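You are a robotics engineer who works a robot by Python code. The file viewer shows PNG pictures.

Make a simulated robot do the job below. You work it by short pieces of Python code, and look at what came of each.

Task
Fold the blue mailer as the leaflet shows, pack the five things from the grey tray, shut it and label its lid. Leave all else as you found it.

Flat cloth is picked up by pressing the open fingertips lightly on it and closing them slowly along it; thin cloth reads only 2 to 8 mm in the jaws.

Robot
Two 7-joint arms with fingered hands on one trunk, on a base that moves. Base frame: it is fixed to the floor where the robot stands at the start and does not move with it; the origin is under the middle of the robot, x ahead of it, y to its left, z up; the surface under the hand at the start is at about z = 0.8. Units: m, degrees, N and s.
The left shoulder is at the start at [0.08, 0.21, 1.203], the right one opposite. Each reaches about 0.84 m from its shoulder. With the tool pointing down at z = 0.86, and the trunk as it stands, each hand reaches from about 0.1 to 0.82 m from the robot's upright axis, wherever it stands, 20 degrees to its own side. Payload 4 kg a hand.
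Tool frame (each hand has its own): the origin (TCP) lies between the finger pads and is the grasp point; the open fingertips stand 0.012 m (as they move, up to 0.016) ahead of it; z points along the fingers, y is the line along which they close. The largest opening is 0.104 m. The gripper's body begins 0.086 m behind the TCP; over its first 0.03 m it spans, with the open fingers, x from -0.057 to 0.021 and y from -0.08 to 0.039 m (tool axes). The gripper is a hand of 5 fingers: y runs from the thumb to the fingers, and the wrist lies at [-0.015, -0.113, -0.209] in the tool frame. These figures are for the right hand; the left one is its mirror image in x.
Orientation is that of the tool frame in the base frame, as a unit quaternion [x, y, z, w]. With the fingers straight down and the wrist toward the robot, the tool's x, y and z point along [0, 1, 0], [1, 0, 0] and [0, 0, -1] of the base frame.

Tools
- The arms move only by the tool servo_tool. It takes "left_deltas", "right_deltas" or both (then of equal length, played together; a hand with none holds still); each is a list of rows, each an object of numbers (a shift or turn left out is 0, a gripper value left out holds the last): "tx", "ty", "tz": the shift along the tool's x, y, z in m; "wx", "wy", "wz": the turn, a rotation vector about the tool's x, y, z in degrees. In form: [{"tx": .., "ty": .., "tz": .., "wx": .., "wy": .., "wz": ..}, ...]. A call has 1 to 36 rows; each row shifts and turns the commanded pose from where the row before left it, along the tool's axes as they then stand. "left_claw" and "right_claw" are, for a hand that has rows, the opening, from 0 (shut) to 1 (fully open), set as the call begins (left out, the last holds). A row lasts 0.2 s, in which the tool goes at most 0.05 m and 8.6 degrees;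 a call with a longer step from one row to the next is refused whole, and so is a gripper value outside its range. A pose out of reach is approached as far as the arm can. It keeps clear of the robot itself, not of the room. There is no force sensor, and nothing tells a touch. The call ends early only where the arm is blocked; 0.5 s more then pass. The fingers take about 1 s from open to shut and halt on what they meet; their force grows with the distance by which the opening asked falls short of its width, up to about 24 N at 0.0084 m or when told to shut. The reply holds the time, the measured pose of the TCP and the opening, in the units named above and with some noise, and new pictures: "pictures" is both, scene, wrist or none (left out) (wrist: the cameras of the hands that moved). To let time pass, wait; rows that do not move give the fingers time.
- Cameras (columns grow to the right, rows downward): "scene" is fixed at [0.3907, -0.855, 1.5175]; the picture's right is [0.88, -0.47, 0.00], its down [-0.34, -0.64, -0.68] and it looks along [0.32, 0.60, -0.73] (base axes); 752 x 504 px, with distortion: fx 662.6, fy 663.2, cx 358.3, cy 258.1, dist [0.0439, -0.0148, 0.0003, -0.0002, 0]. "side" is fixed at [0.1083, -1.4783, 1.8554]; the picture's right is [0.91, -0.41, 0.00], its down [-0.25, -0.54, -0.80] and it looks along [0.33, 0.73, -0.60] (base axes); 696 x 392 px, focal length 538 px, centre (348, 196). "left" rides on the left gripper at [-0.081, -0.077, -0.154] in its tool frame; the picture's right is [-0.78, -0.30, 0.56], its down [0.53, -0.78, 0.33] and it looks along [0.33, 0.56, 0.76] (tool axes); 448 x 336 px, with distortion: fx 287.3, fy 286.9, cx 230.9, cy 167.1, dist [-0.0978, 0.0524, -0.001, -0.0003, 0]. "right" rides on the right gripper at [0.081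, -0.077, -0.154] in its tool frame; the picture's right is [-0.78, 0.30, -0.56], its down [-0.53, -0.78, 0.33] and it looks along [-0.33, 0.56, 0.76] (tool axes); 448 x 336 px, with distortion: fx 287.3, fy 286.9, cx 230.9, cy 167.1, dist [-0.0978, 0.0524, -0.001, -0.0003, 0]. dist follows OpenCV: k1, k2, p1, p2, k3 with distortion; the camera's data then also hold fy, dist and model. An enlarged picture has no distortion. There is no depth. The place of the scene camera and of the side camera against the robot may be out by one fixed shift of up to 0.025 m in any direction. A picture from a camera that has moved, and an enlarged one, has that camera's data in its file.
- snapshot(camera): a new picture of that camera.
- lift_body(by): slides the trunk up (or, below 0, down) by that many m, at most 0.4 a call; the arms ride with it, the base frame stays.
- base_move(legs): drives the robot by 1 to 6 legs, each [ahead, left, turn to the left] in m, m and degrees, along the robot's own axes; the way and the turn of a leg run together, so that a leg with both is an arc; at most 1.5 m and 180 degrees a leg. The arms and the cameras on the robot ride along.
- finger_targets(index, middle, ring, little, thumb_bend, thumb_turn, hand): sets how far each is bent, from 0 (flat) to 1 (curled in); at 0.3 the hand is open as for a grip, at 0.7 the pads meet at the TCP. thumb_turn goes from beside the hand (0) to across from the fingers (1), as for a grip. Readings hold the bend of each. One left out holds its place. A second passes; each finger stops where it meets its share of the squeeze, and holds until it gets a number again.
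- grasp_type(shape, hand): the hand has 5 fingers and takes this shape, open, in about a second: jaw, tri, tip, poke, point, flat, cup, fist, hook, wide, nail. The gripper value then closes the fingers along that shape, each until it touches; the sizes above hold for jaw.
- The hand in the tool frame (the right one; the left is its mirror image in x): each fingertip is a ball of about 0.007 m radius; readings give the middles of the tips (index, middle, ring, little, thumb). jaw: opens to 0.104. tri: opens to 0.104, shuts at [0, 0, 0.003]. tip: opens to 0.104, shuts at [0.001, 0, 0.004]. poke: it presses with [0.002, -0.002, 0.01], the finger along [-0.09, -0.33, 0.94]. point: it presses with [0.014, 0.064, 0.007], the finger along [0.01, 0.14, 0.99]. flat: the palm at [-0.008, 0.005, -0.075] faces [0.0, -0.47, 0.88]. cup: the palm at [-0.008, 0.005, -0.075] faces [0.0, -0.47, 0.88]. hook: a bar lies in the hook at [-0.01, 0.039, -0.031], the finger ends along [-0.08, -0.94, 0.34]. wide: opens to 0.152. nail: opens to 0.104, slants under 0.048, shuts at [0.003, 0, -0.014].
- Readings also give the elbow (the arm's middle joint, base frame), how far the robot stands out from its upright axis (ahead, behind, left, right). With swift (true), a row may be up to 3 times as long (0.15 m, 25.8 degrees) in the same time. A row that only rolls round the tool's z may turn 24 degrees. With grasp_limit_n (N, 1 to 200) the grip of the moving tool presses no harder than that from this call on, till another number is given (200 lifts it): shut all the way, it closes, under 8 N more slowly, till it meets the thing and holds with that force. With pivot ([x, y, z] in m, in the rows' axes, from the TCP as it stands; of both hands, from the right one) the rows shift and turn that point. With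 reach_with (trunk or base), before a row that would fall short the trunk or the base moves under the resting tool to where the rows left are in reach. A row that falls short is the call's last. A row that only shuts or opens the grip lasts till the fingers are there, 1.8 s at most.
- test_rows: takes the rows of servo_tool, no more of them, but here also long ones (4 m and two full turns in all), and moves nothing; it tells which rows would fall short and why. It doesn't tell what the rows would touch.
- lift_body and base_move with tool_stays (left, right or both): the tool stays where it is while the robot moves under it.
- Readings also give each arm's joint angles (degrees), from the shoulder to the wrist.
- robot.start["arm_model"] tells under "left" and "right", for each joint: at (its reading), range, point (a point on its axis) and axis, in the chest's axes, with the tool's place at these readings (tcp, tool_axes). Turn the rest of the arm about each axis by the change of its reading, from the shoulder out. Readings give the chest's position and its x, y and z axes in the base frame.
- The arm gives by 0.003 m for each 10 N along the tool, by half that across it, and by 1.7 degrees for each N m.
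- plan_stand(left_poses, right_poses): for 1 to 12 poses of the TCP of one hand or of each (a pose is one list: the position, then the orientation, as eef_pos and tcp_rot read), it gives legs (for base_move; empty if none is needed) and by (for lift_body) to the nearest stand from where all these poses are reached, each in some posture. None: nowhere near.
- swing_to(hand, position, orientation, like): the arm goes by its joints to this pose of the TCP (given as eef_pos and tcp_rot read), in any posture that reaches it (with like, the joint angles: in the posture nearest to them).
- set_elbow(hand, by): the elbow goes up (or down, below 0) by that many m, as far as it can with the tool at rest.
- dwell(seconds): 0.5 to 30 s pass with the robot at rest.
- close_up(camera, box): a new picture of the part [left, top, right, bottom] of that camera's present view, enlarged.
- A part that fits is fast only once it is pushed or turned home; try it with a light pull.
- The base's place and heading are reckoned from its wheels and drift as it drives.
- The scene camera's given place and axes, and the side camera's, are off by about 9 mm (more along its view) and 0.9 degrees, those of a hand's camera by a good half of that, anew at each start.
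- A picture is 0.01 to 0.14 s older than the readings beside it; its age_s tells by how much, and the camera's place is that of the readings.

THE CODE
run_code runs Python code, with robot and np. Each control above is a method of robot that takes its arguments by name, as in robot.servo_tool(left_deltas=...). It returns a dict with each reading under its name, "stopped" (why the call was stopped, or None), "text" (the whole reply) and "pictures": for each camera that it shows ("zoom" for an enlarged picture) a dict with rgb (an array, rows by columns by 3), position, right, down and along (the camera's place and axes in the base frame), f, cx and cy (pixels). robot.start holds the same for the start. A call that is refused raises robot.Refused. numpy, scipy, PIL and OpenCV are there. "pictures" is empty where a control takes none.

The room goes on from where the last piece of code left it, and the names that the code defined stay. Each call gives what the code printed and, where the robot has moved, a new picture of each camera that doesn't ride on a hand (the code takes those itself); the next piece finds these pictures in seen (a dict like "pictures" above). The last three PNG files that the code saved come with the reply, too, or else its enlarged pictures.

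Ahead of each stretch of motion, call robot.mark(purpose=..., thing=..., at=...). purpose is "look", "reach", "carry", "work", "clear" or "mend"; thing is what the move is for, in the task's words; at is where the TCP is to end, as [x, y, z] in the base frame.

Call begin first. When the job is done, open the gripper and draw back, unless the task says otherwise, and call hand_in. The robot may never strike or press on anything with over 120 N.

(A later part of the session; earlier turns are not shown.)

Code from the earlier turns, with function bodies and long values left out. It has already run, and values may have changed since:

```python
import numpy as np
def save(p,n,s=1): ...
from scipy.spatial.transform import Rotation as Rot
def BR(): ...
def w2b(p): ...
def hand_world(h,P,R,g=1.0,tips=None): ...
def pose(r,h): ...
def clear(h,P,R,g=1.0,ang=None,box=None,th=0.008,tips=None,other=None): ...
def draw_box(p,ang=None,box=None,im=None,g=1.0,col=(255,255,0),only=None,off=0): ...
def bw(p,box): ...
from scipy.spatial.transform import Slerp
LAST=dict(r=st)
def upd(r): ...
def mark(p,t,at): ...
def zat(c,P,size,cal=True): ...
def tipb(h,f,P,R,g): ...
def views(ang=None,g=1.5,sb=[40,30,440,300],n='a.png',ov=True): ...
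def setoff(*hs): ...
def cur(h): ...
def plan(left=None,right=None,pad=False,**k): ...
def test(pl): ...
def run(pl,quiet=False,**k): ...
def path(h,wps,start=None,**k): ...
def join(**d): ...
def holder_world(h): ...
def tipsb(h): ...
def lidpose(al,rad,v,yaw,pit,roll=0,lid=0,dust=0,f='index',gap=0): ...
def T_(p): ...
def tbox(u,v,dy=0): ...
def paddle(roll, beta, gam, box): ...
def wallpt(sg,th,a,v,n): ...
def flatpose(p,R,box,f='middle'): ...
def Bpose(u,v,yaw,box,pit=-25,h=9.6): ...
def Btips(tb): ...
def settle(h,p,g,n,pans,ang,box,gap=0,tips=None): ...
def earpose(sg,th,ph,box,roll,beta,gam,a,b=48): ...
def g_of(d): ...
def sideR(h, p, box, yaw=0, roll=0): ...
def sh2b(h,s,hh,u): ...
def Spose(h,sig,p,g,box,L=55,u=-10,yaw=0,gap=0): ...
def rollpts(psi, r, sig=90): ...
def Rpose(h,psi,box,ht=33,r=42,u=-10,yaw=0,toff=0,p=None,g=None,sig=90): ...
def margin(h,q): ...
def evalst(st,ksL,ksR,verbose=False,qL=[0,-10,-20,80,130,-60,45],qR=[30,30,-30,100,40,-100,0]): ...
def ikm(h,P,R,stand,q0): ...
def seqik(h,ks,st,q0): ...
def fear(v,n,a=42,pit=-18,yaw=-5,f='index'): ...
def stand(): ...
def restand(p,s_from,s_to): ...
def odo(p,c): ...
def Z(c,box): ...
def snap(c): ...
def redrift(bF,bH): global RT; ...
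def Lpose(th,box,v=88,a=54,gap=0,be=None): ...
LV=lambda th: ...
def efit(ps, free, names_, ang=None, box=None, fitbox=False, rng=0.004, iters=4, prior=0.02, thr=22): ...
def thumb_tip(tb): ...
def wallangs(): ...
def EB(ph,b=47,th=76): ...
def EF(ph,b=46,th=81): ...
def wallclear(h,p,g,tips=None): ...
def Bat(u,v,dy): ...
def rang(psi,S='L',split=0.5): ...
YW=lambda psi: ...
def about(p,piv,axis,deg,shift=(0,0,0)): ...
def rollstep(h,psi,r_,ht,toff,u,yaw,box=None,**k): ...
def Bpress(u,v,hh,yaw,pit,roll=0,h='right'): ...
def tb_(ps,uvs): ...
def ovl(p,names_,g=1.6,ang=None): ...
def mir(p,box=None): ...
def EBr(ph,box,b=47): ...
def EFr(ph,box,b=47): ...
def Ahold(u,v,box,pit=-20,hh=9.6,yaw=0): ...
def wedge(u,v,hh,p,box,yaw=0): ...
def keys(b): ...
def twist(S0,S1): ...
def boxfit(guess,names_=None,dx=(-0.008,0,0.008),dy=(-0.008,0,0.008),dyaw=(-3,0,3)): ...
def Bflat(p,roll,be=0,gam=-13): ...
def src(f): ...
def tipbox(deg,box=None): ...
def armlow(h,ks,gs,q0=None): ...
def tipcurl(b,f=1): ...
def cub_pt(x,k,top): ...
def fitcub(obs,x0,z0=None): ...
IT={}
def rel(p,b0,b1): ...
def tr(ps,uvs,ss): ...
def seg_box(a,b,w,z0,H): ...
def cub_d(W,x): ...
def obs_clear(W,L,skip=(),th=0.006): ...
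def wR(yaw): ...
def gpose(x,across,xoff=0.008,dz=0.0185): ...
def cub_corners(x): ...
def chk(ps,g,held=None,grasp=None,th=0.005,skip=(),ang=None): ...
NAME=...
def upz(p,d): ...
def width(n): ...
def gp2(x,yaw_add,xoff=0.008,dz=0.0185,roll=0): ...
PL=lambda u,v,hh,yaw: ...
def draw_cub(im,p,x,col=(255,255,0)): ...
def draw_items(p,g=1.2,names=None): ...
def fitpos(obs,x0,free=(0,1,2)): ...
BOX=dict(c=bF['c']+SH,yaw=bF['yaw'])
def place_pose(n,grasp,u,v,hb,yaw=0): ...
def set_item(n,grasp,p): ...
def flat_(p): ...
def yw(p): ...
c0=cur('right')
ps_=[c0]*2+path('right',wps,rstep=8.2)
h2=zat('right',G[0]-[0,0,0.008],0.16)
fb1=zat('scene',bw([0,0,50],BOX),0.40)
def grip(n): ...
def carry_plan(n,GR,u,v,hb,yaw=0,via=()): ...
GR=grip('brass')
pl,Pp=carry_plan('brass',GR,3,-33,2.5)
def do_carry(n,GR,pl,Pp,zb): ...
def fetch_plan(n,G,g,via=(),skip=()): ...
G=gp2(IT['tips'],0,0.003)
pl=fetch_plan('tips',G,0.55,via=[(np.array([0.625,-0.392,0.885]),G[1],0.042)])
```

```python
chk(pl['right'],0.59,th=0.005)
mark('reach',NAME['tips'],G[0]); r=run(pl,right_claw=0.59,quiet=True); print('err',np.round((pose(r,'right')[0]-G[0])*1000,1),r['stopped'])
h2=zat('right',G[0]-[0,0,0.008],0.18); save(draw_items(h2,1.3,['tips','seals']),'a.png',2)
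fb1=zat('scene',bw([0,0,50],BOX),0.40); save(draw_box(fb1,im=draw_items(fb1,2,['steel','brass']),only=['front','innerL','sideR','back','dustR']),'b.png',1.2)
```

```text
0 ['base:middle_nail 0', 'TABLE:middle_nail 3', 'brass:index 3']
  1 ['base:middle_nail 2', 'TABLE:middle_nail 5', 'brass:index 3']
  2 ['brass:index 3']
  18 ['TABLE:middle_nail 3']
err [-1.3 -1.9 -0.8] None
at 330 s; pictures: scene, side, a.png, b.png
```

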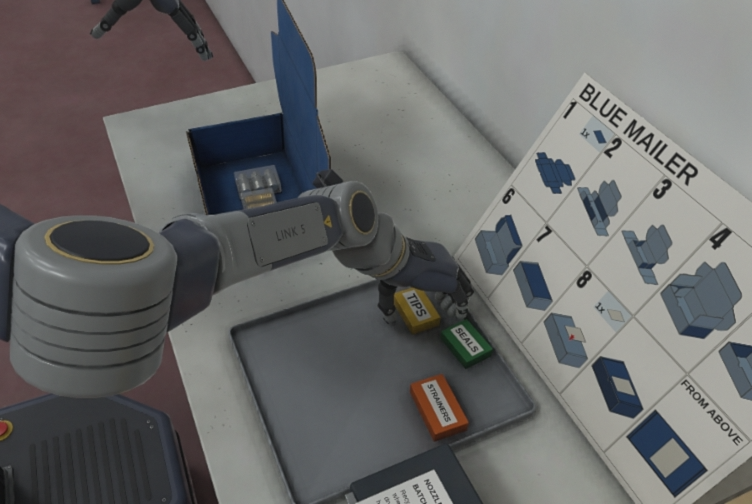

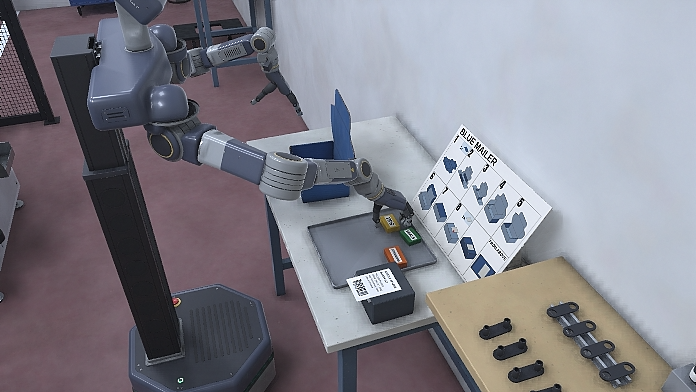

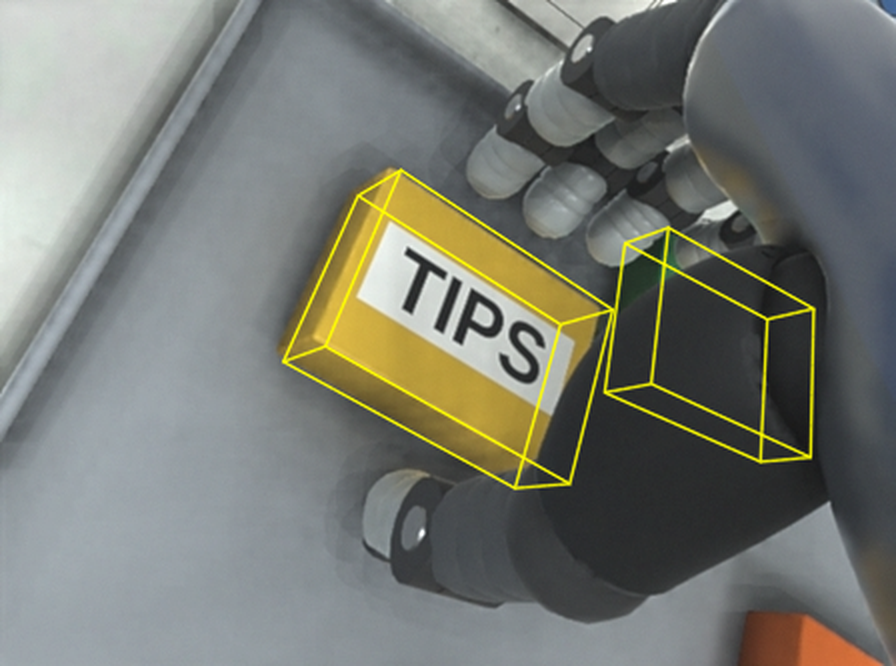

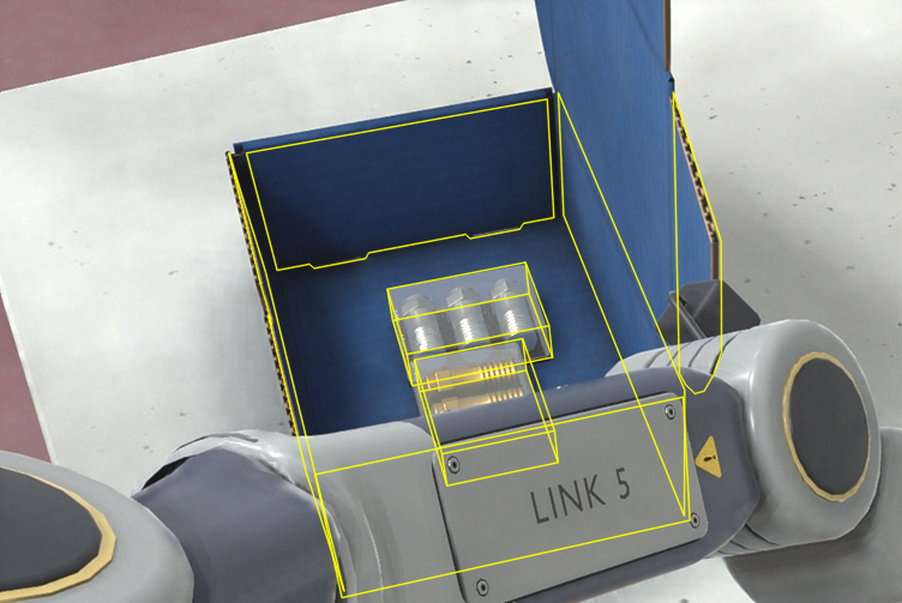

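```python
GR=grip('tips')
pl,Pp=carry_plan('tips',GR,8,34,21.6,via=[(np.array([0.622,-0.392,0.885]),GR[1],0.042)])
if test(pl): do_carry('tips',GR,pl,Pp,0.8215)
G=gp2(IT['strainers'],0,0.008)
pl=fetch_plan('strainers',G,0.55,via=[(np.array([0.60,-0.42,0.895]),G[1],0.045)]); test(pl)
```

```text
opening 0.0348 [0.57, 0.58, 0.59, 0.62, 0.55, 1.0]
  16 ['steel:middle_nail -1', 'ITEM>brass: 3', 'ITEM>steel: 0']
test: 17 rows; every row is in reach
err [3.1 1.  0.9] open 0.0333 None
tips [11.  35.5 22.5]
21
  0 ['back:middle 3', 'lid:middle 3', 'tips:index 5', 'steel:middle_nail 0']
  1 ['back:middle 4', 'lid:middle 3', 'tips:index 5', 'steel:middle_nail 2']
  2 ['back:middle 6', 'lid:middle 3', 'tips:index 5']
  3 ['lid:middle 5']
  20 ['TABLE:middle_nail 3']
test: 21 rows; every row is in reach
at 335 s; pictures: scene, side, a.png
```

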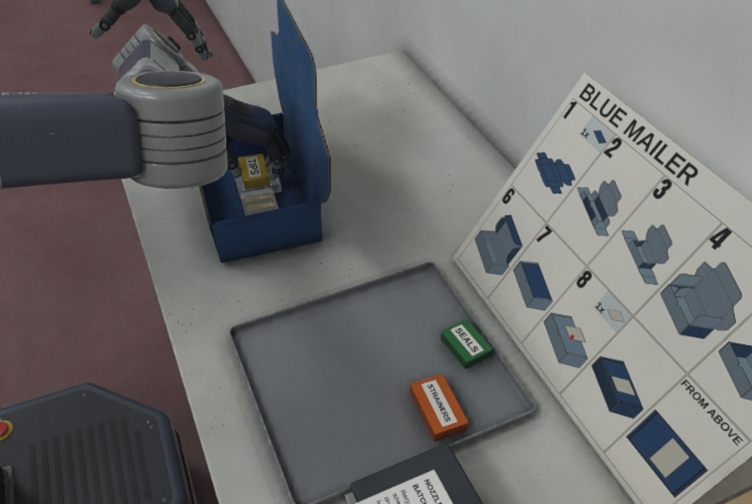

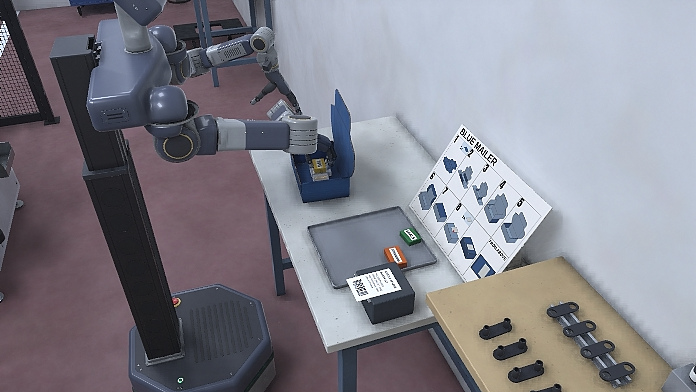

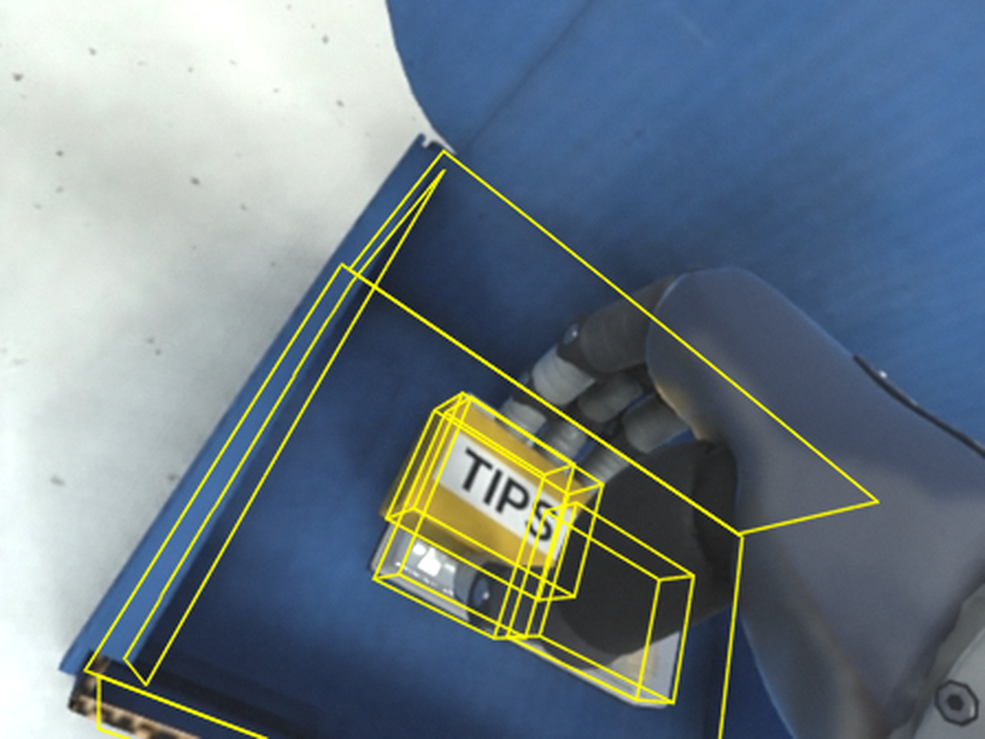

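```python
for i in range(4): pl['right'][i]=(pl['right'][i][0]+BR().apply([-[0.002,0.004,0.004,0.002][i],0,0]),pl['right'][i][1])
mark('reach',NAME['strainers'],G[0]); r=run(pl,right_claw=0.55,quiet=True); print('err',np.round((pose(r,'right')[0]-G[0])*1000,1),r['stopped'])
h2=zat('right',G[0]-[0,0,0.008],0.18); save(draw_items(h2,1.3,['strainers','seals']),'a.png',2)
fb1=zat('scene',bw([0,0,50],BOX),0.40); save(draw_box(fb1,im=draw_items(fb1,2,['steel','brass','tips']),only=['front','innerL','sideR','back','dustR']),'b.png',1.2)
```

```text
err [ 0.7  0.3 -1. ] None
at 340 s; pictures: scene, side, a.png, b.png
```

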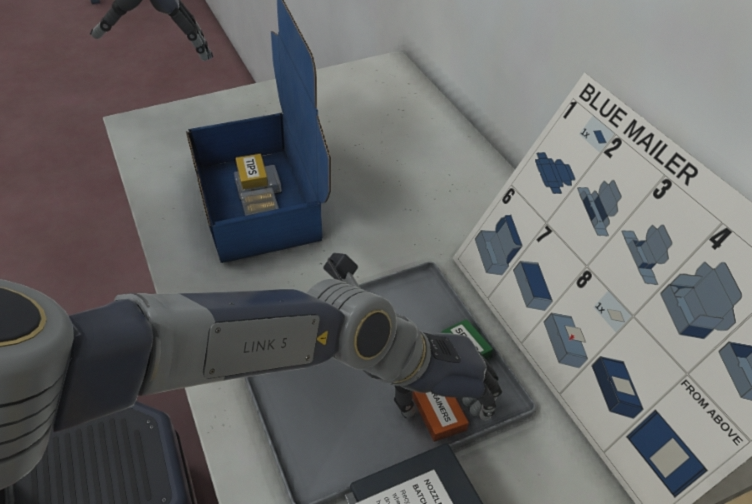

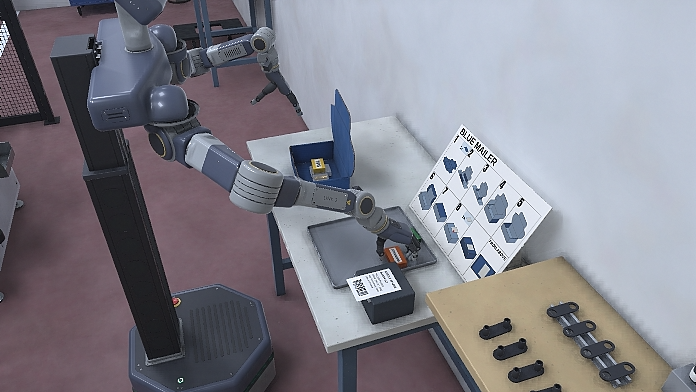

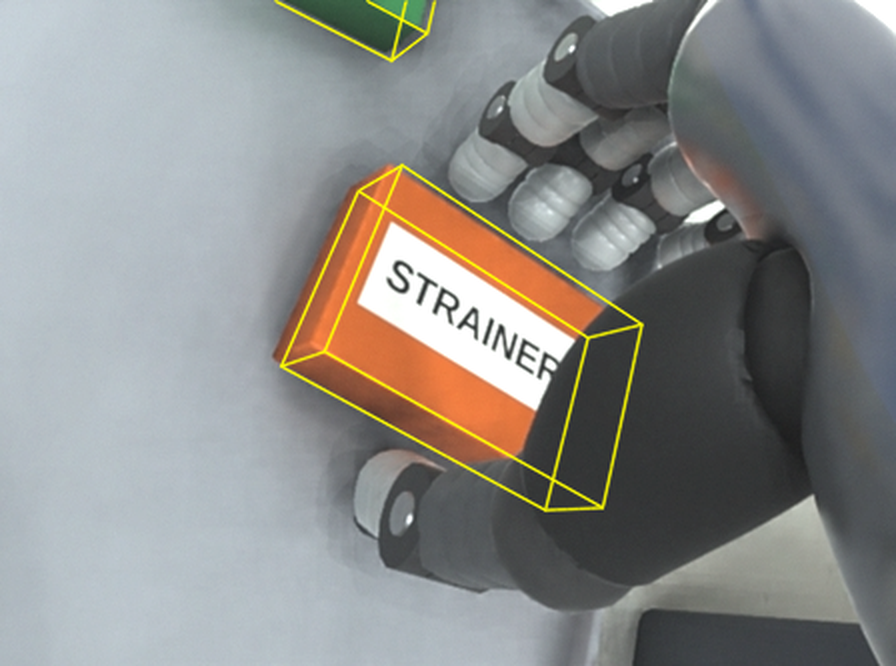

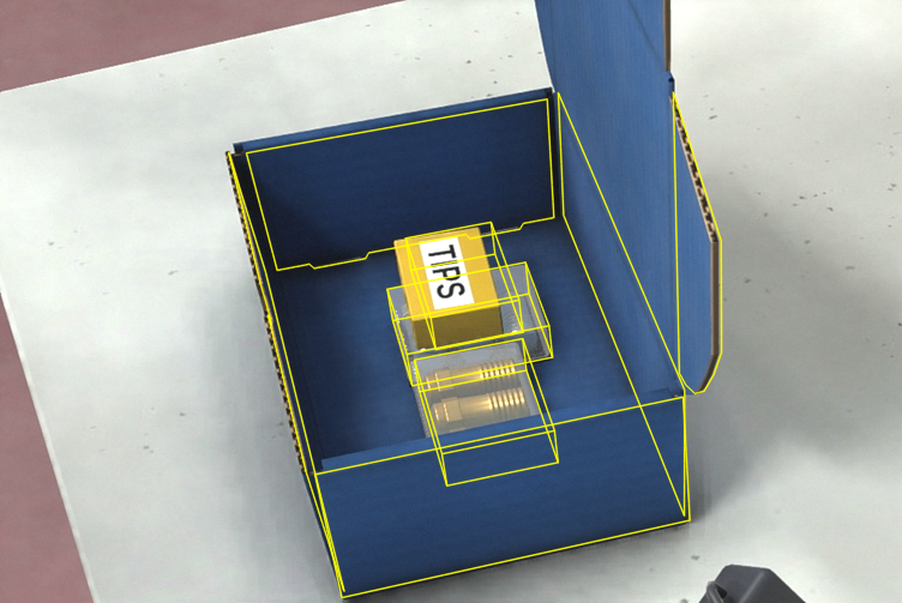

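```python
xt=fitpos([(fb1,1.2,'FL',1,(394,240)),(fb1,1.2,'BL',1,(481,226)),(fb1,1.2,'BR',1,(499,305)),(fb1,1.2,'FR',1,(412,320))],IT['tips']); IT['tips']=xt; print(np.round(w2b(xt[[0,1,6]])*1000,1))
IT['strainers']=fitpos([(h2,2,'FL',0,(273,357)),(h2,2,'BL',1,(392,164)),(h2,2,'BL',0,(352,186))],IT['strainers'],(0,1))
GR=grip('strainers')
pl,Pp=carry_plan('strainers',GR,1,-39,21.6,via=[(np.array([0.60,-0.43,0.893]),GR[1],0.045)])
if test(pl): do_carry('strainers',GR,pl,Pp,0.8215)
G=gp2(IT['seals'],-90,0.004,dz=0.0175)
pl=fetch_plan('seals',G,0.66,via=[(np.array([0.60,-0.40,0.905]),wR(-40),0.042),(np.array([0.68,-0.465,0.885]),wR(-74),0.042)]); test(pl)
armlow('right',pl['right'][8::2]+[G],[0.6]*20)
```

```text
[-6.9  0.8 -3.3  0.   0.   0.   0. ] rms 0.29
[ 4.  35.1 21.5]
[0.2 1.8 0.  0.  0.  0.  0. ] rms 0.44
opening 0.0359 [0.57, 0.57, 0.58, 0.62, 0.55, 1.0]
  17 ['brass:middle_nail 4']
  18 ['brass:middle_nail -1', 'ITEM>brass: 0']
test: 19 rows; every row is in reach
err [ 1.9 -0.3  2.2] open 0.0338 None
strainers [  3.  -39.   23.8]
22
  20 ['seals:index 6']
  21 ['TABLE:middle_nail 3', 'rim1:index 6', 'seals:index 5']
test: 22 rows; every row is in reach
[  48.   90. -107.  118.   44.  -69.   87.] 0.0 low wrist [ -99. -262.  232.] 196 w [-163. -255.  316.] elb [-252. -532.  390.]
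[  54.   84. -102.  112.   43.  -76.   87.] 0.0 low wrist [ -76. -310.  233.] 197 w [-136. -287.  317.] elb [-278. -548.  360.]
[  52.   84. -100.  102.   45.  -81.   92.] 0.0 low wrist [ -36. -343.  233.] 197 w [ -88. -305.  317.] elb [-268. -542.  359.]
[  45.   86. -101.   88.   49.  -84.  100.] 0.0 low wrist [   6. -361.  226.] 190 w [ -34. -312.  311.] elb [-240. -523.  366.]
[  36.   85. -102.   69.   53.  -86.  106.] 0.0 low wrist [  59. -373.  214.] 178 w [  34. -315.  298.] elb [-204. -488.  363.]
[ 18.  80. -96.  33.  53. -86. 103.] 0.0 low wrist [ 134. -378.  194.] 158 w [ 124. -317.  278.] elb [-156. -408.  337.]
[ 16.  76. -92.  29.  48. -83. 103.] 0.0 low wrist [ 134. -378.  158.] 122 w [ 124. -317.  242.] elb [-157. -396.  311.]
[ 15.  74. -89.  27.  45. -82. 103.] 0.0 low wrist [ 134. -378.  149.] 113 w [ 124. -317.  233.] elb [-158. -393.  302.]
at 346 s; pictures: scene, side, a.png
```

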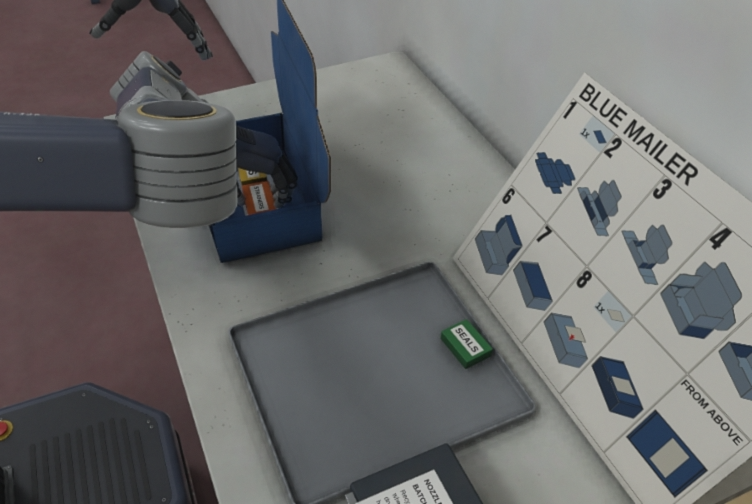

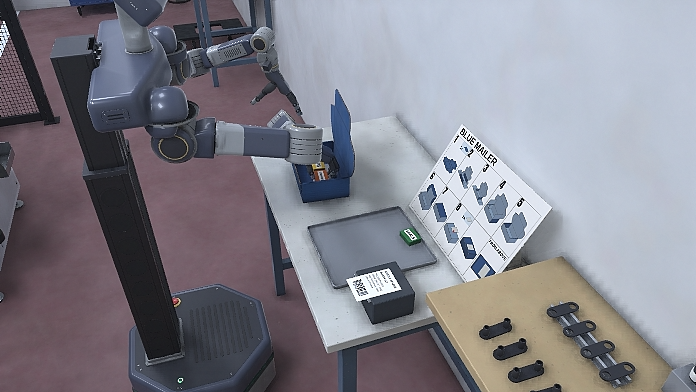

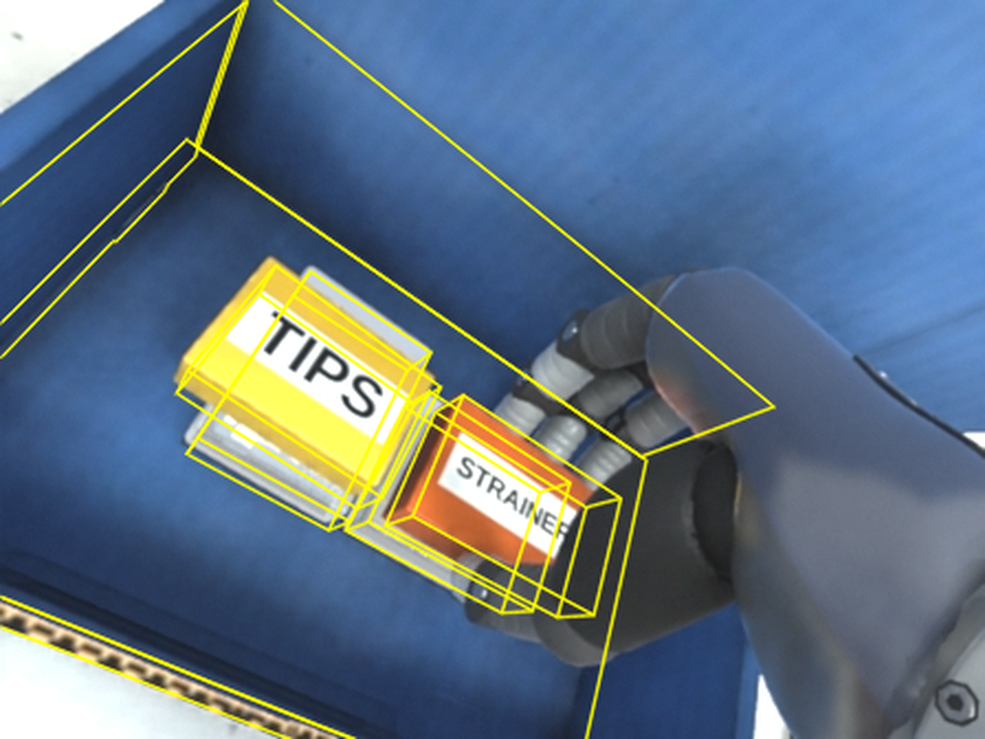

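```python
mark('reach',NAME['seals'],G[0]); r=run(pl,right_claw=0.66,quiet=True); print('err',np.round((pose(r,'right')[0]-G[0])*1000,1),r['stopped'],r['right_joint angles'])
h2=zat('right',G[0]-[0,0,0.008],0.18); save(draw_items(h2,1.3,['seals']),'a.png',2)
fb1=zat('scene',bw([0,0,50],BOX),0.40); save(draw_box(fb1,im=draw_items(fb1,2,['strainers','tips']),only=['front','innerL','sideR','back','dustR']),'b.png',1.2)
```

```text
err [-1.8 -2.  -0.3] None [16.0, 76.9, -102.5, 30.0, 56.6, -79.8, 106.3]
at 351 s; pictures: scene, side, a.png, b.png
```

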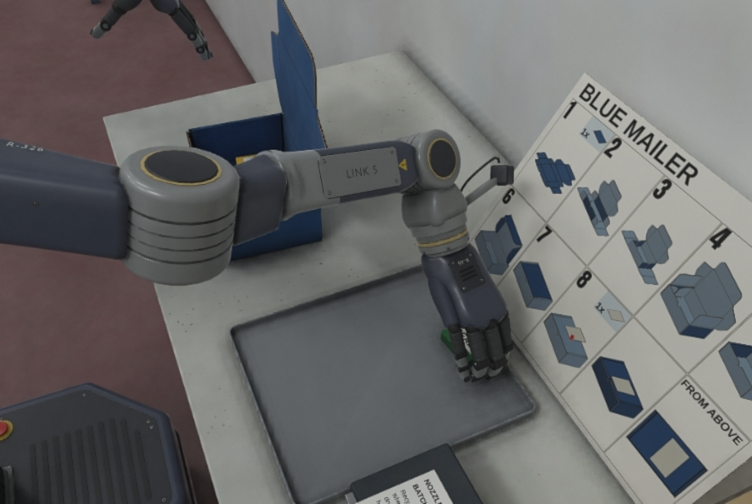

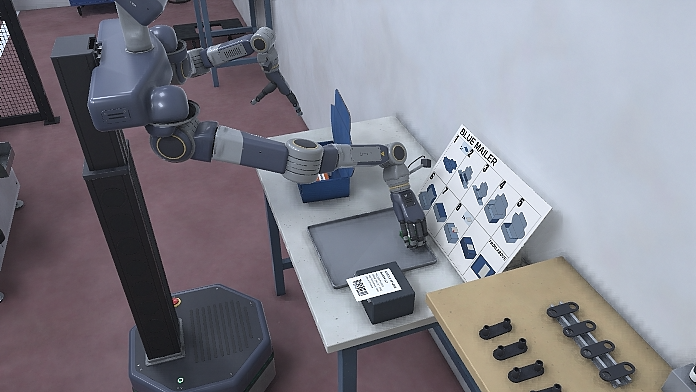

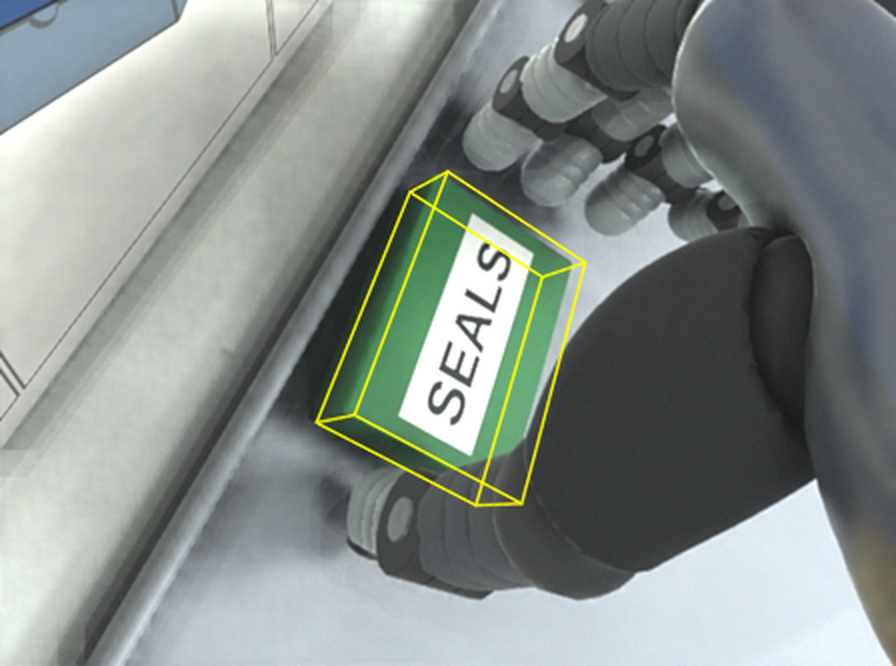

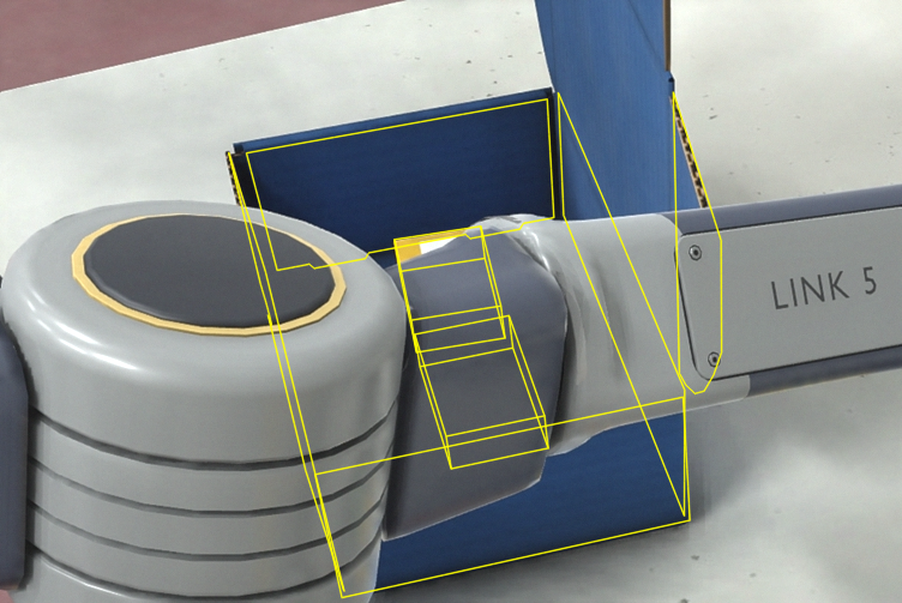

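```python
GR=grip('seals')
pl,Pp=carry_plan('seals',GR,0,-30,40.0,yaw=90,via=[(np.array([0.675,-0.465,0.885]),wR(-74),0.042),(np.array([0.60,-0.40,0.905]),wR(-42),0.042)])
if test(pl): do_carry('seals',GR,pl,Pp,0.8403)
```

```text
opening 0.0496 [0.52, 0.52, 0.55, 0.55, 0.5, 1.0]
  18 ['ITEM>strainers: -0']
test: 19 rows; every row is in reach
err [-1.3 -0.5  2.4] open 0.0462 None
seals [ -1.  -30.7  42.4]
at 357 s; pictures: scene, side, a.png
```

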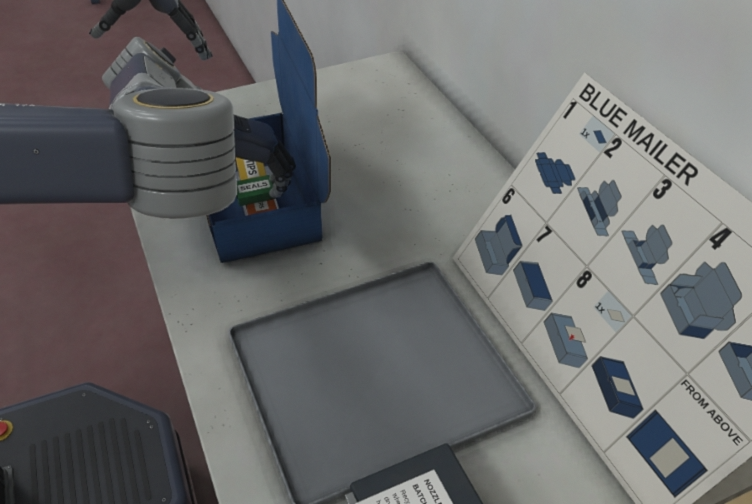

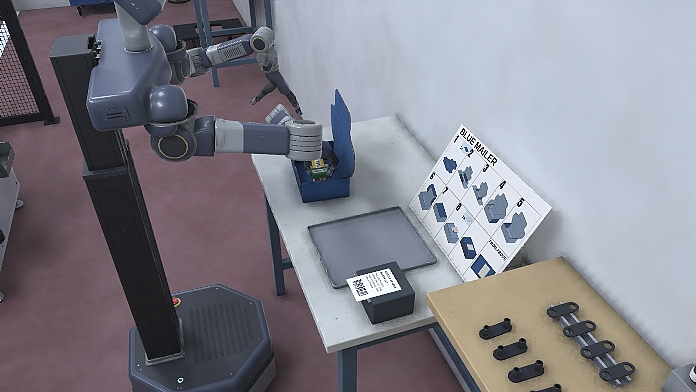

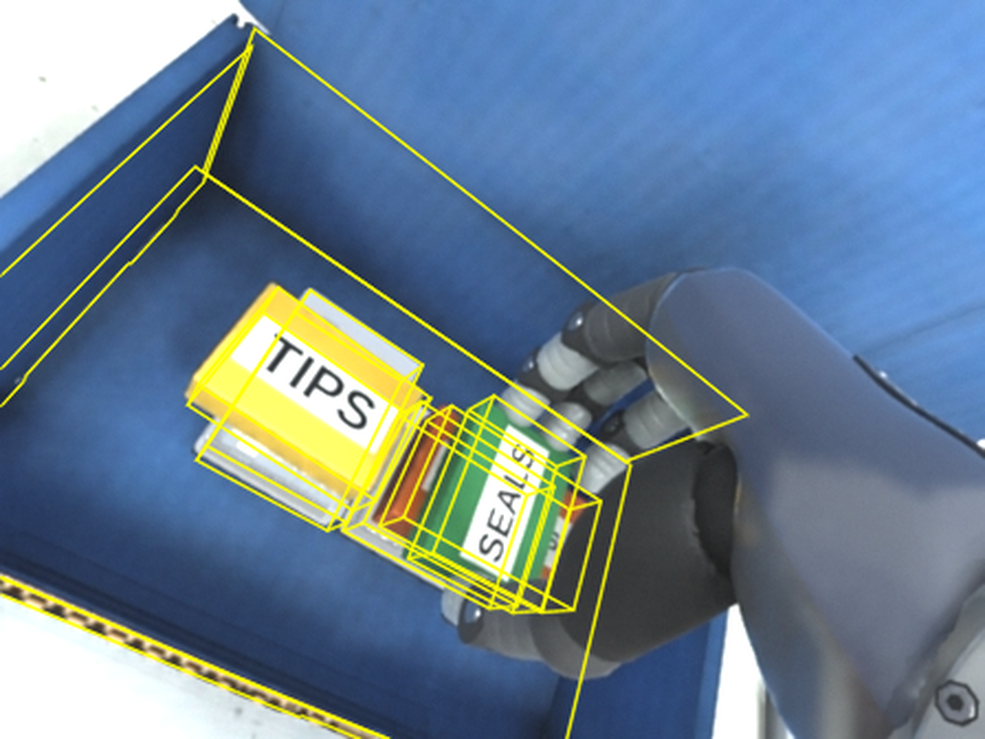

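```python
def FP(h,ph,a=54,b=46,du=0,roll=88,beta=None,gam=-8):
    # flat hand pushing the dust flap on its own side at angle ph; du shifts the hinge back
    q=np.radians(ph); beta=np.interp(ph,[0,90,160],[5,0,-12]) if beta is None else beta
    p=[78.5+du-b*np.sin(q)+8.6*np.cos(q),104+b*np.cos(q)+8.6*np.sin(q),72+a]
    k=flatpose(p,paddle(roll,beta,gam,BOX),BOX); return k if h=='left' else mir(k,BOX)
TW=dict(left=np.array(LAST['r']['left_fingertips'])); TW['right']=TW['left']*[-1,1,1]
def hw(h,p): return hand_world(h,*p,'wide',TW[h])
def chk2(pl,gs,ang=None,th=0.005,skip=()):
    n=len(next(iter(pl.values()))); last=None
    for i in range(n):
        ps={h:(pl[h][i] if h in pl else cur(h)) for h in('left','right')}; a=ang(i) if callable(ang) else ang
        Ws={h:(hw(h,ps[h]) if gs[h]=='wide' else hand_world(h,*ps[h],gs[h])) for h in ps}; o={}
        for h in ps:
            o[h]=clear(h,*ps[h],gs[h],a,None,th,tips=TW[h] if gs[h]=='wide' else None,other=Ws['left'] if h=='right' else None)+obs_clear(*Ws[h],skip,th)
        s=(o['left'],o['right'])
        if (s[0] or s[1]) and s!=last: print(' ',i,'L',s[0],'R',s[1])
        last=s
c0=cur('right'); b0=w2b(c0[0])*1000; p0=FP('right',-14)
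print('turn',np.degrees((c0[1].inv()*p0[1]).magnitude()), 'TCP at paddle start',np.round(w2b(p0[0])*1000))
sl=Slerp([0,1],Rot.concatenate([c0[1],p0[1]]))
Rw=[(*upz(c0,0.022),0.015),(bw([b0[0]-14,b0[1]-25,115],BOX),sl(0.08),0.035),(bw([-25,-150,132],BOX),sl(0.38),0.042),(bw([-5,-262,135],BOX),sl(0.72),0.042)]
Rp=[upz(c0,0.001),upz(c0,0.003)]+path('right',Rw,rstep=8.2)
HL=lambda hh,u=-48,v=14:Ahold(u,v,BOX,-43,hh)
Lp=[cur('left')]*5+path('left',[(*Ahold(-62,110,BOX,-36,122),0.04),(*HL(96),0.035),(*HL(24),0.025)])
pl=join(left=Lp,right=Rp); print(len(Lp),len(Rp)); chk2(pl,dict(left='wide',right=0.66),th=0.007); test(pl)
armlow('right',[Rp[-1],p0,FP('right',90),FP('right',160,du=15)],['flat']*4); armlow('left',[HL(10)],['flat'])
print(robot.start['arm_model']['right']['range'])
```

```text
turn 96.47018849045322 TCP at paddle start [  22. -219.  149.]
15 13
  0 L [] R ['seals:thumb 5']
  1 L [] R ['seals:thumb 6']
test: 15 rows; every row is in reach
[ 59.  70. -90.  62. 133. -82. -11.] 0.0 low wrist [  -7. -432.  192.] 156 w [ -14. -520.  247.] elb [-310. -546.  287.]
[  31.   63.  -66.   21.  134. -110.  -17.] 0.0 low wrist [  72. -494.  161.] 105 w [  69. -494.  164.] elb [-218. -447.  243.]
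[ 52.  48. -71.  62. 127. -93.  -3.] 0.0 low wrist [ -15. -452.  162.] 106 w [ -18. -452.  165.] elb [-317. -478.  182.]
[ 49.  38. -63.  72. 115. -78.   5.] 0.0 low wrist [ -32. -394.  163.] 107 w [ -35. -394.  166.] elb [-332. -438.  145.]
[ 27.  72. -92.  96.  77. -93.  66.] 0.0 low wrist [-93. -22. 197.] 161 w [-86. -23. 302.] elb [-162.  268.  293.]
[[-107.0, 107.0], [-66.0, 124.0], [-147.0, 147.0], [2.0, 147.0], [-164.0, 164.0], [-115.0, 115.0], [-172.0, 172.0]]
at 357 s; pictures: scene, side
```

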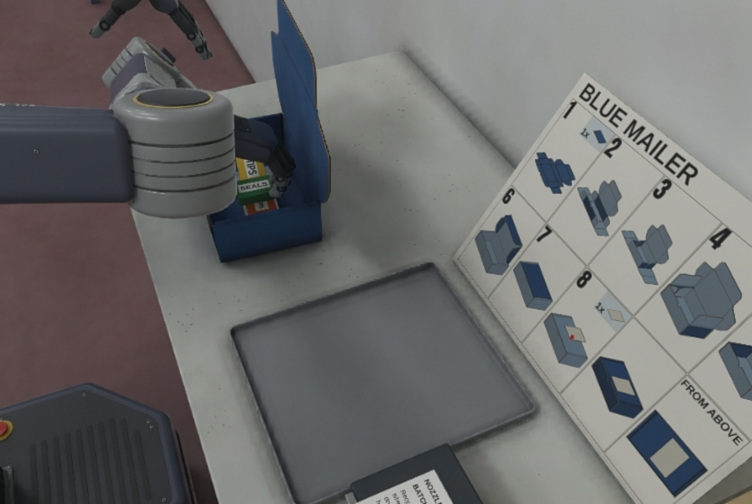

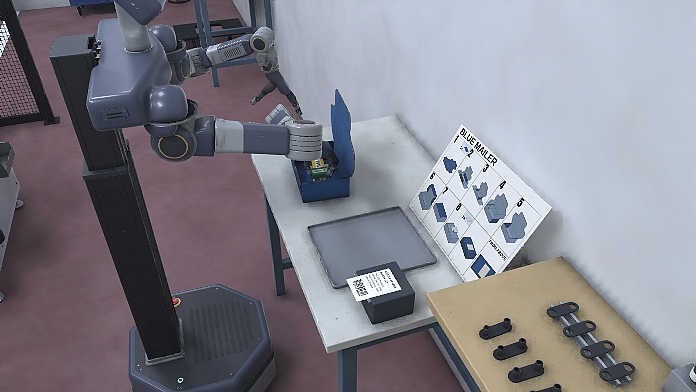

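```python
BE=-14
p0=FP('right',-16,beta=BE); pv=(p0[0]+BR().apply([-0.012,-0.036,0]),p0[1])
armlow('right',[pv,p0,FP('right',90,beta=BE),FP('right',160,du=15,beta=BE)],['flat']*4)
armlow('left',[FP('left',ph,beta=BE) for ph in (-16,90,160)],['flat']*3)
for k in (pv,p0,FP('right',0,beta=BE)): print(tipb('right','middle',*k,'flat'),clear('right',*k,'wide',None,None,0.012,tips=TW['right']))
sl=Slerp([0,1],Rot.concatenate([c0[1],p0[1]]))
pe=(pv[0]+BR().apply([-0.035,-0.004,-0.004]),sl(0.93))
Rw=[(*upz(c0,0.022),0.015),(bw([b0[0]-14,b0[1]-25,115],BOX),sl(0.1),0.035),(bw([-30,-150,134],BOX),sl(0.5),0.042),(*pe,0.042)]
Rp=[upz(c0,0.001),upz(c0,0.003)]+path('right',Rw,rstep=8.2)
pl=join(left=Lp,right=Rp); print(len(Lp),len(Rp),np.round(w2b(pe[0])*1000),tipb('right','middle',*pe,'flat')); chk2(pl,dict(left='wide',right=0.66),th=0.007); ok=test(pl)
chk2({'right':[pe],'left':[Lp[-1]]},dict(left='wide',right='wide'),th=0.015)
```

```text
[  54.   80. -127.   60.   11.   76.  146.] 0.0 low wrist [ -36. -510.  163.] 107 w [ -40. -510.  166.] elb [-276. -545.  348.]
[  52.   77. -121.   61.    6.   71.  150.] 0.0 low wrist [ -21. -476.  163.] 107 w [ -24. -476.  166.] elb [-269. -537.  329.]
[  60.   78. -124.   80.    4.   59.  146.] 0.0 low wrist [ -84. -436.  163.] 107 w [ -87. -436.  166.] elb [-304. -557.  334.]
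[  49.   77. -122.   74.   10.   56.  146.] 0.0 low wrist [ -42. -391.  163.] 107 w [ -45. -391.  166.] elb [-255. -528.  332.]
[  40.   61.  -61.   24.  128. -107.  -17.] 0.0 low wrist [ 68. 370. 163.] 107 w [ 65. 370. 166.] elb [-220.  303.  234.]
[ 60.  52. -72.  56. 130. -97.  -8.] 0.0 low wrist [ -2. 344. 163.] 107 w [ -5. 344. 166.] elb [-304.  337.  197.]
[ 53.  49. -68.  58. 126. -92.  -5.] 0.0 low wrist [ 15. 293. 163.] 107 w [ 12. 293. 166.] elb [-287.  313.  184.]
[  87. -182.  126.] []
[  99. -146.  126.] ['dustR:index 2']
[  87. -150.  126.] ['dustR:index -7']
15 14 [ -44. -229.  142.] [  54. -191.  122.]
  0 L [] R ['seals:thumb 5']
  1 L [] R ['seals:thumb 6']
test: 15 rows; every row is in reach
  0 L ['base:middle 14', 'front:little 7'] R []
at 357 s; pictures: scene, side
```

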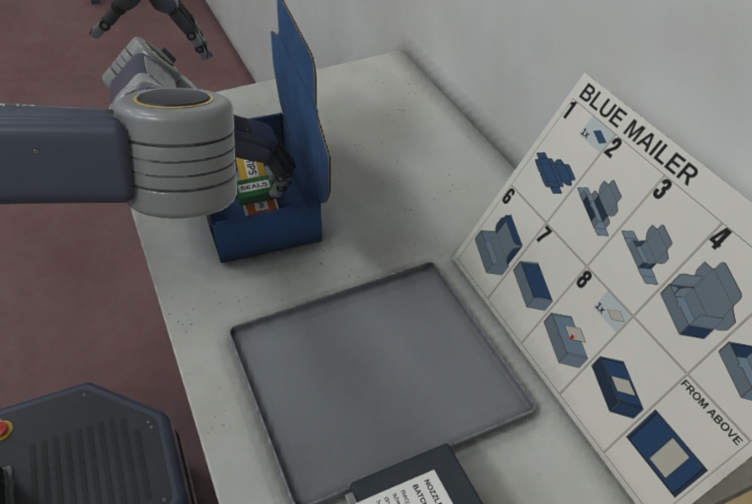

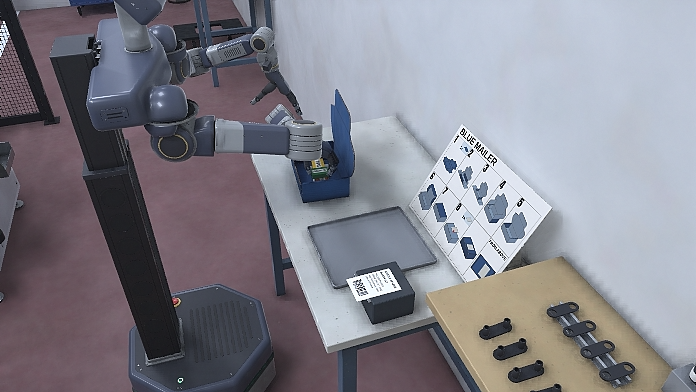

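```python
mark('clear',NAME['seals'],pe[0])
r=run(pl,right_claw=0.66,grasp_limit_n=200); setoff('left','right')
mark('reach','right dust flap of the blue mailer',p0[0])
r=upd(robot.finger_targets(index=0,middle=0,ring=0,little=0,thumb_bend=0.25,thumb_turn=0.97,hand='right')); print(r['right_bend'],r['right_fingertips'],tipsb('left'))
fb1=zat('scene',bw([0,0,50],BOX),0.40); save(draw_box(fb1,im=draw_items(fb1,2,['strainers','tips','seals']),only=['front','innerL','sideR','back','dustR']),'b.png',1.2)
hl=snap('left'); save(draw_box(hl,im=draw_items(hl,1.4),only=['front','innerR','back','base']),'a.png',2.2)
```

```text
left P [ 0.4704 -0.0656  0.8844] err [-0.7 -2.5  2.2] [ 0.1 -0.  -0.3] off [ 2.1  3.  -2.3] open 0.147 bend [0.0, 0.0, 0.0, 0.0, 0.27, 0.97] q [ 27.  77. -93.  98.  82. -91.  68.]
right P [ 0.5209 -0.3084  0.9414] err [-0.6  0.4 -0.7] [-0.2 -0.3 -0.4] off [-1.  -0.8  2.2] open 0.067 bend [0.44, 0.44, 0.44, 0.43, 0.45, 0.99] q [ 73.  55. -89.  75. 134. -76.  -6.]
t 360.6 stopped None
[0.13, 0.13, 0.11, 0.33, 0.17, 0.95] [[0.0101, 0.0815, -0.0113], [-0.0116, 0.0864, -0.0082], [-0.0307, 0.0857, -0.0153], [-0.0461, 0.0547, -0.018], [0.0045, -0.0645, 0.0002]] [[ -51.   -9.   37.]
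 [ -47.   10.   26.]
 [ -51.   33.   36.]
 [ -57.   55.   60.]
 [-185.   -4.  128.]]
at 362 s; pictures: scene, side, b.png, a.png
```

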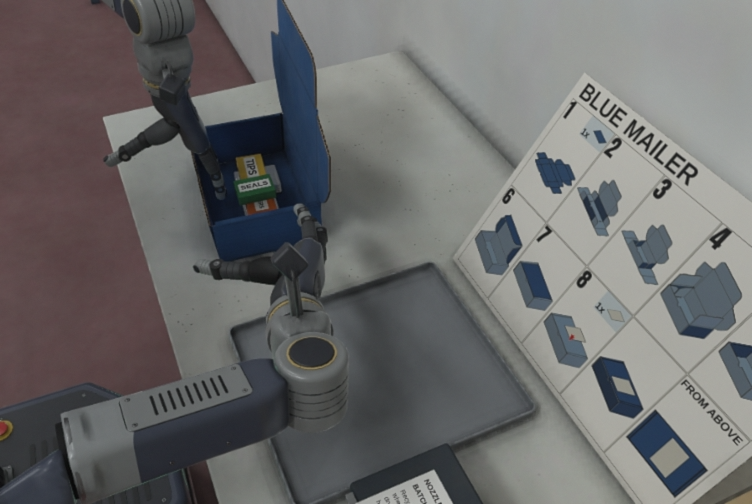

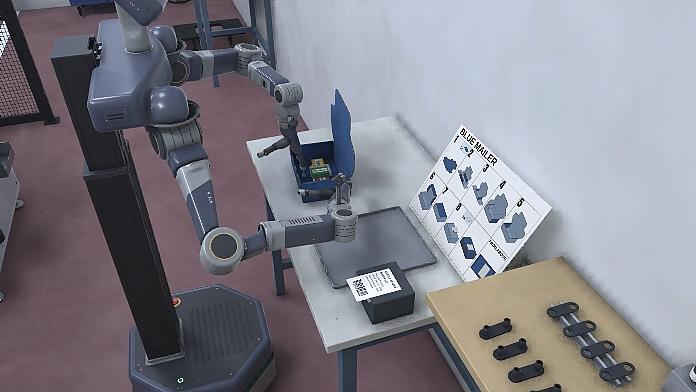

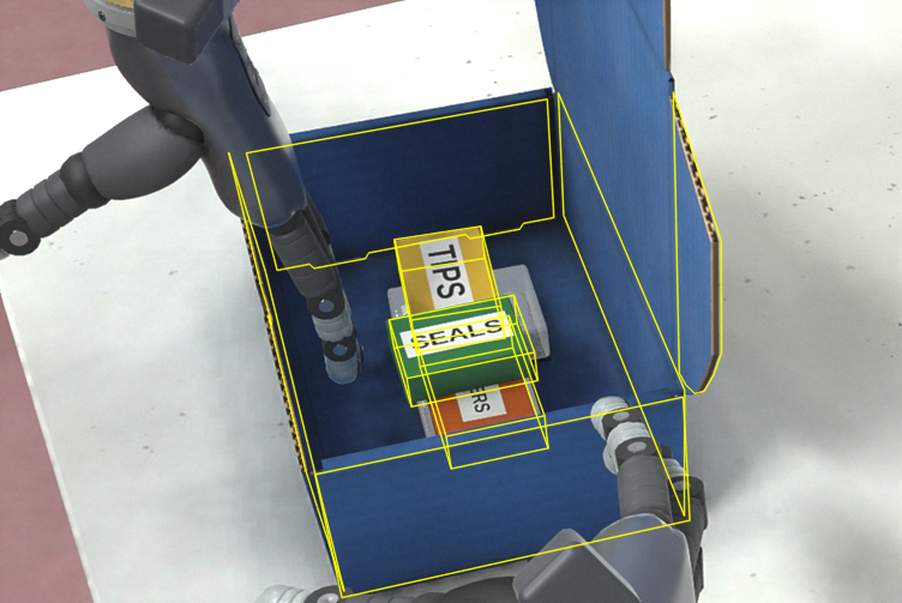

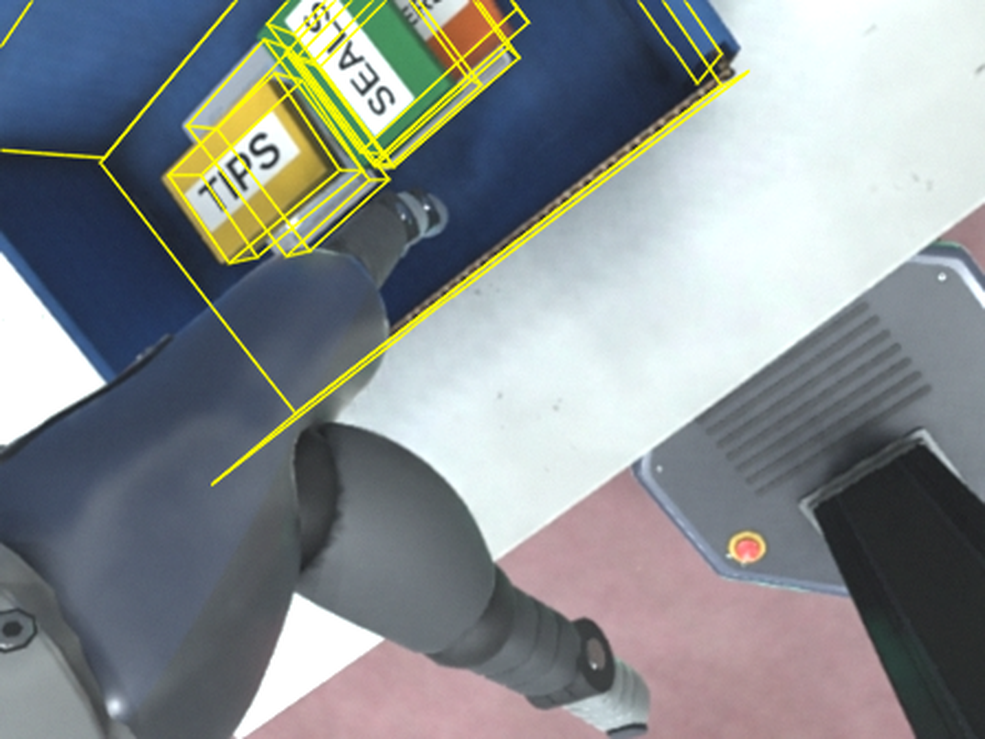

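```python
p0=FP('right',-16,beta=BE,du=3); pv=(p0[0]+BR().apply([-0.008,-0.036,0]),p0[1])
Rp=path('right',[(*pv,0.02),(*p0,0.016)])
Lp=path('left',[(*HL(11,-46,12),0.008),(*HL(-1,-46,12),0.005)])
pl=join(left=Lp,right=Rp); chk2(pl,dict(left='wide',right='wide'),th=0.005)
if test(pl):
    r=run(pl); print(tipsb('left'),tipsb('right')); TW['right']=np.array(r['right_fingertips'])
    b,a,c=views(sb=[120,30,480,271])
```

```text
1 L ['base:middle 2', 'TABLE:middle 5'] R []
  2 L ['base:middle -3', 'front:little 4', 'TABLE:middle -0'] R []
  3 L ['base:middle -7', 'front:little 3', 'TABLE:middle -5'] R []
  4 L ['base:middle -6', 'front:little 2', 'TABLE:middle -8'] R ['dustR:index 5']
test: 5 rows; every row is in reach
left P [ 0.4735 -0.0668  0.8623] err [ 0.8 -1.4  5.1] [-0.1 -3.2  0.4] off [ 1.4  0.5 -0.1] open 0.147 bend [0.0, 0.01, 0.0, 0.0, 0.27, 0.97] q [ 27.  75. -96.  98.  76. -88.  69.]
right P [ 0.5813 -0.2786  0.9446] err [ 3.4 -0.2 -1.5] [-0.2  0.4  0.3] off [-1.6 -0.4  1.5] open 0.1496 bend [0.0, 0.0, 0.0, 0.22, 0.27, 0.98] q [ 55.  56. -83.  59. 141. -78.  -8.]
t 364.1 stopped None
[[ -46.   -9.   20.]
 [ -44.   11.    9.]
 [ -45.   34.   19.]
 [ -53.   55.   43.]
 [-184.   -6.  103.]] [[ 105. -154.  148.]
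 [ 106. -144.  122.]
 [ 101. -158.  103.]
 [  71. -178.   92.]
 [ -42. -225.  157.]]
at 364 s; pictures: scene, side, a.png
```

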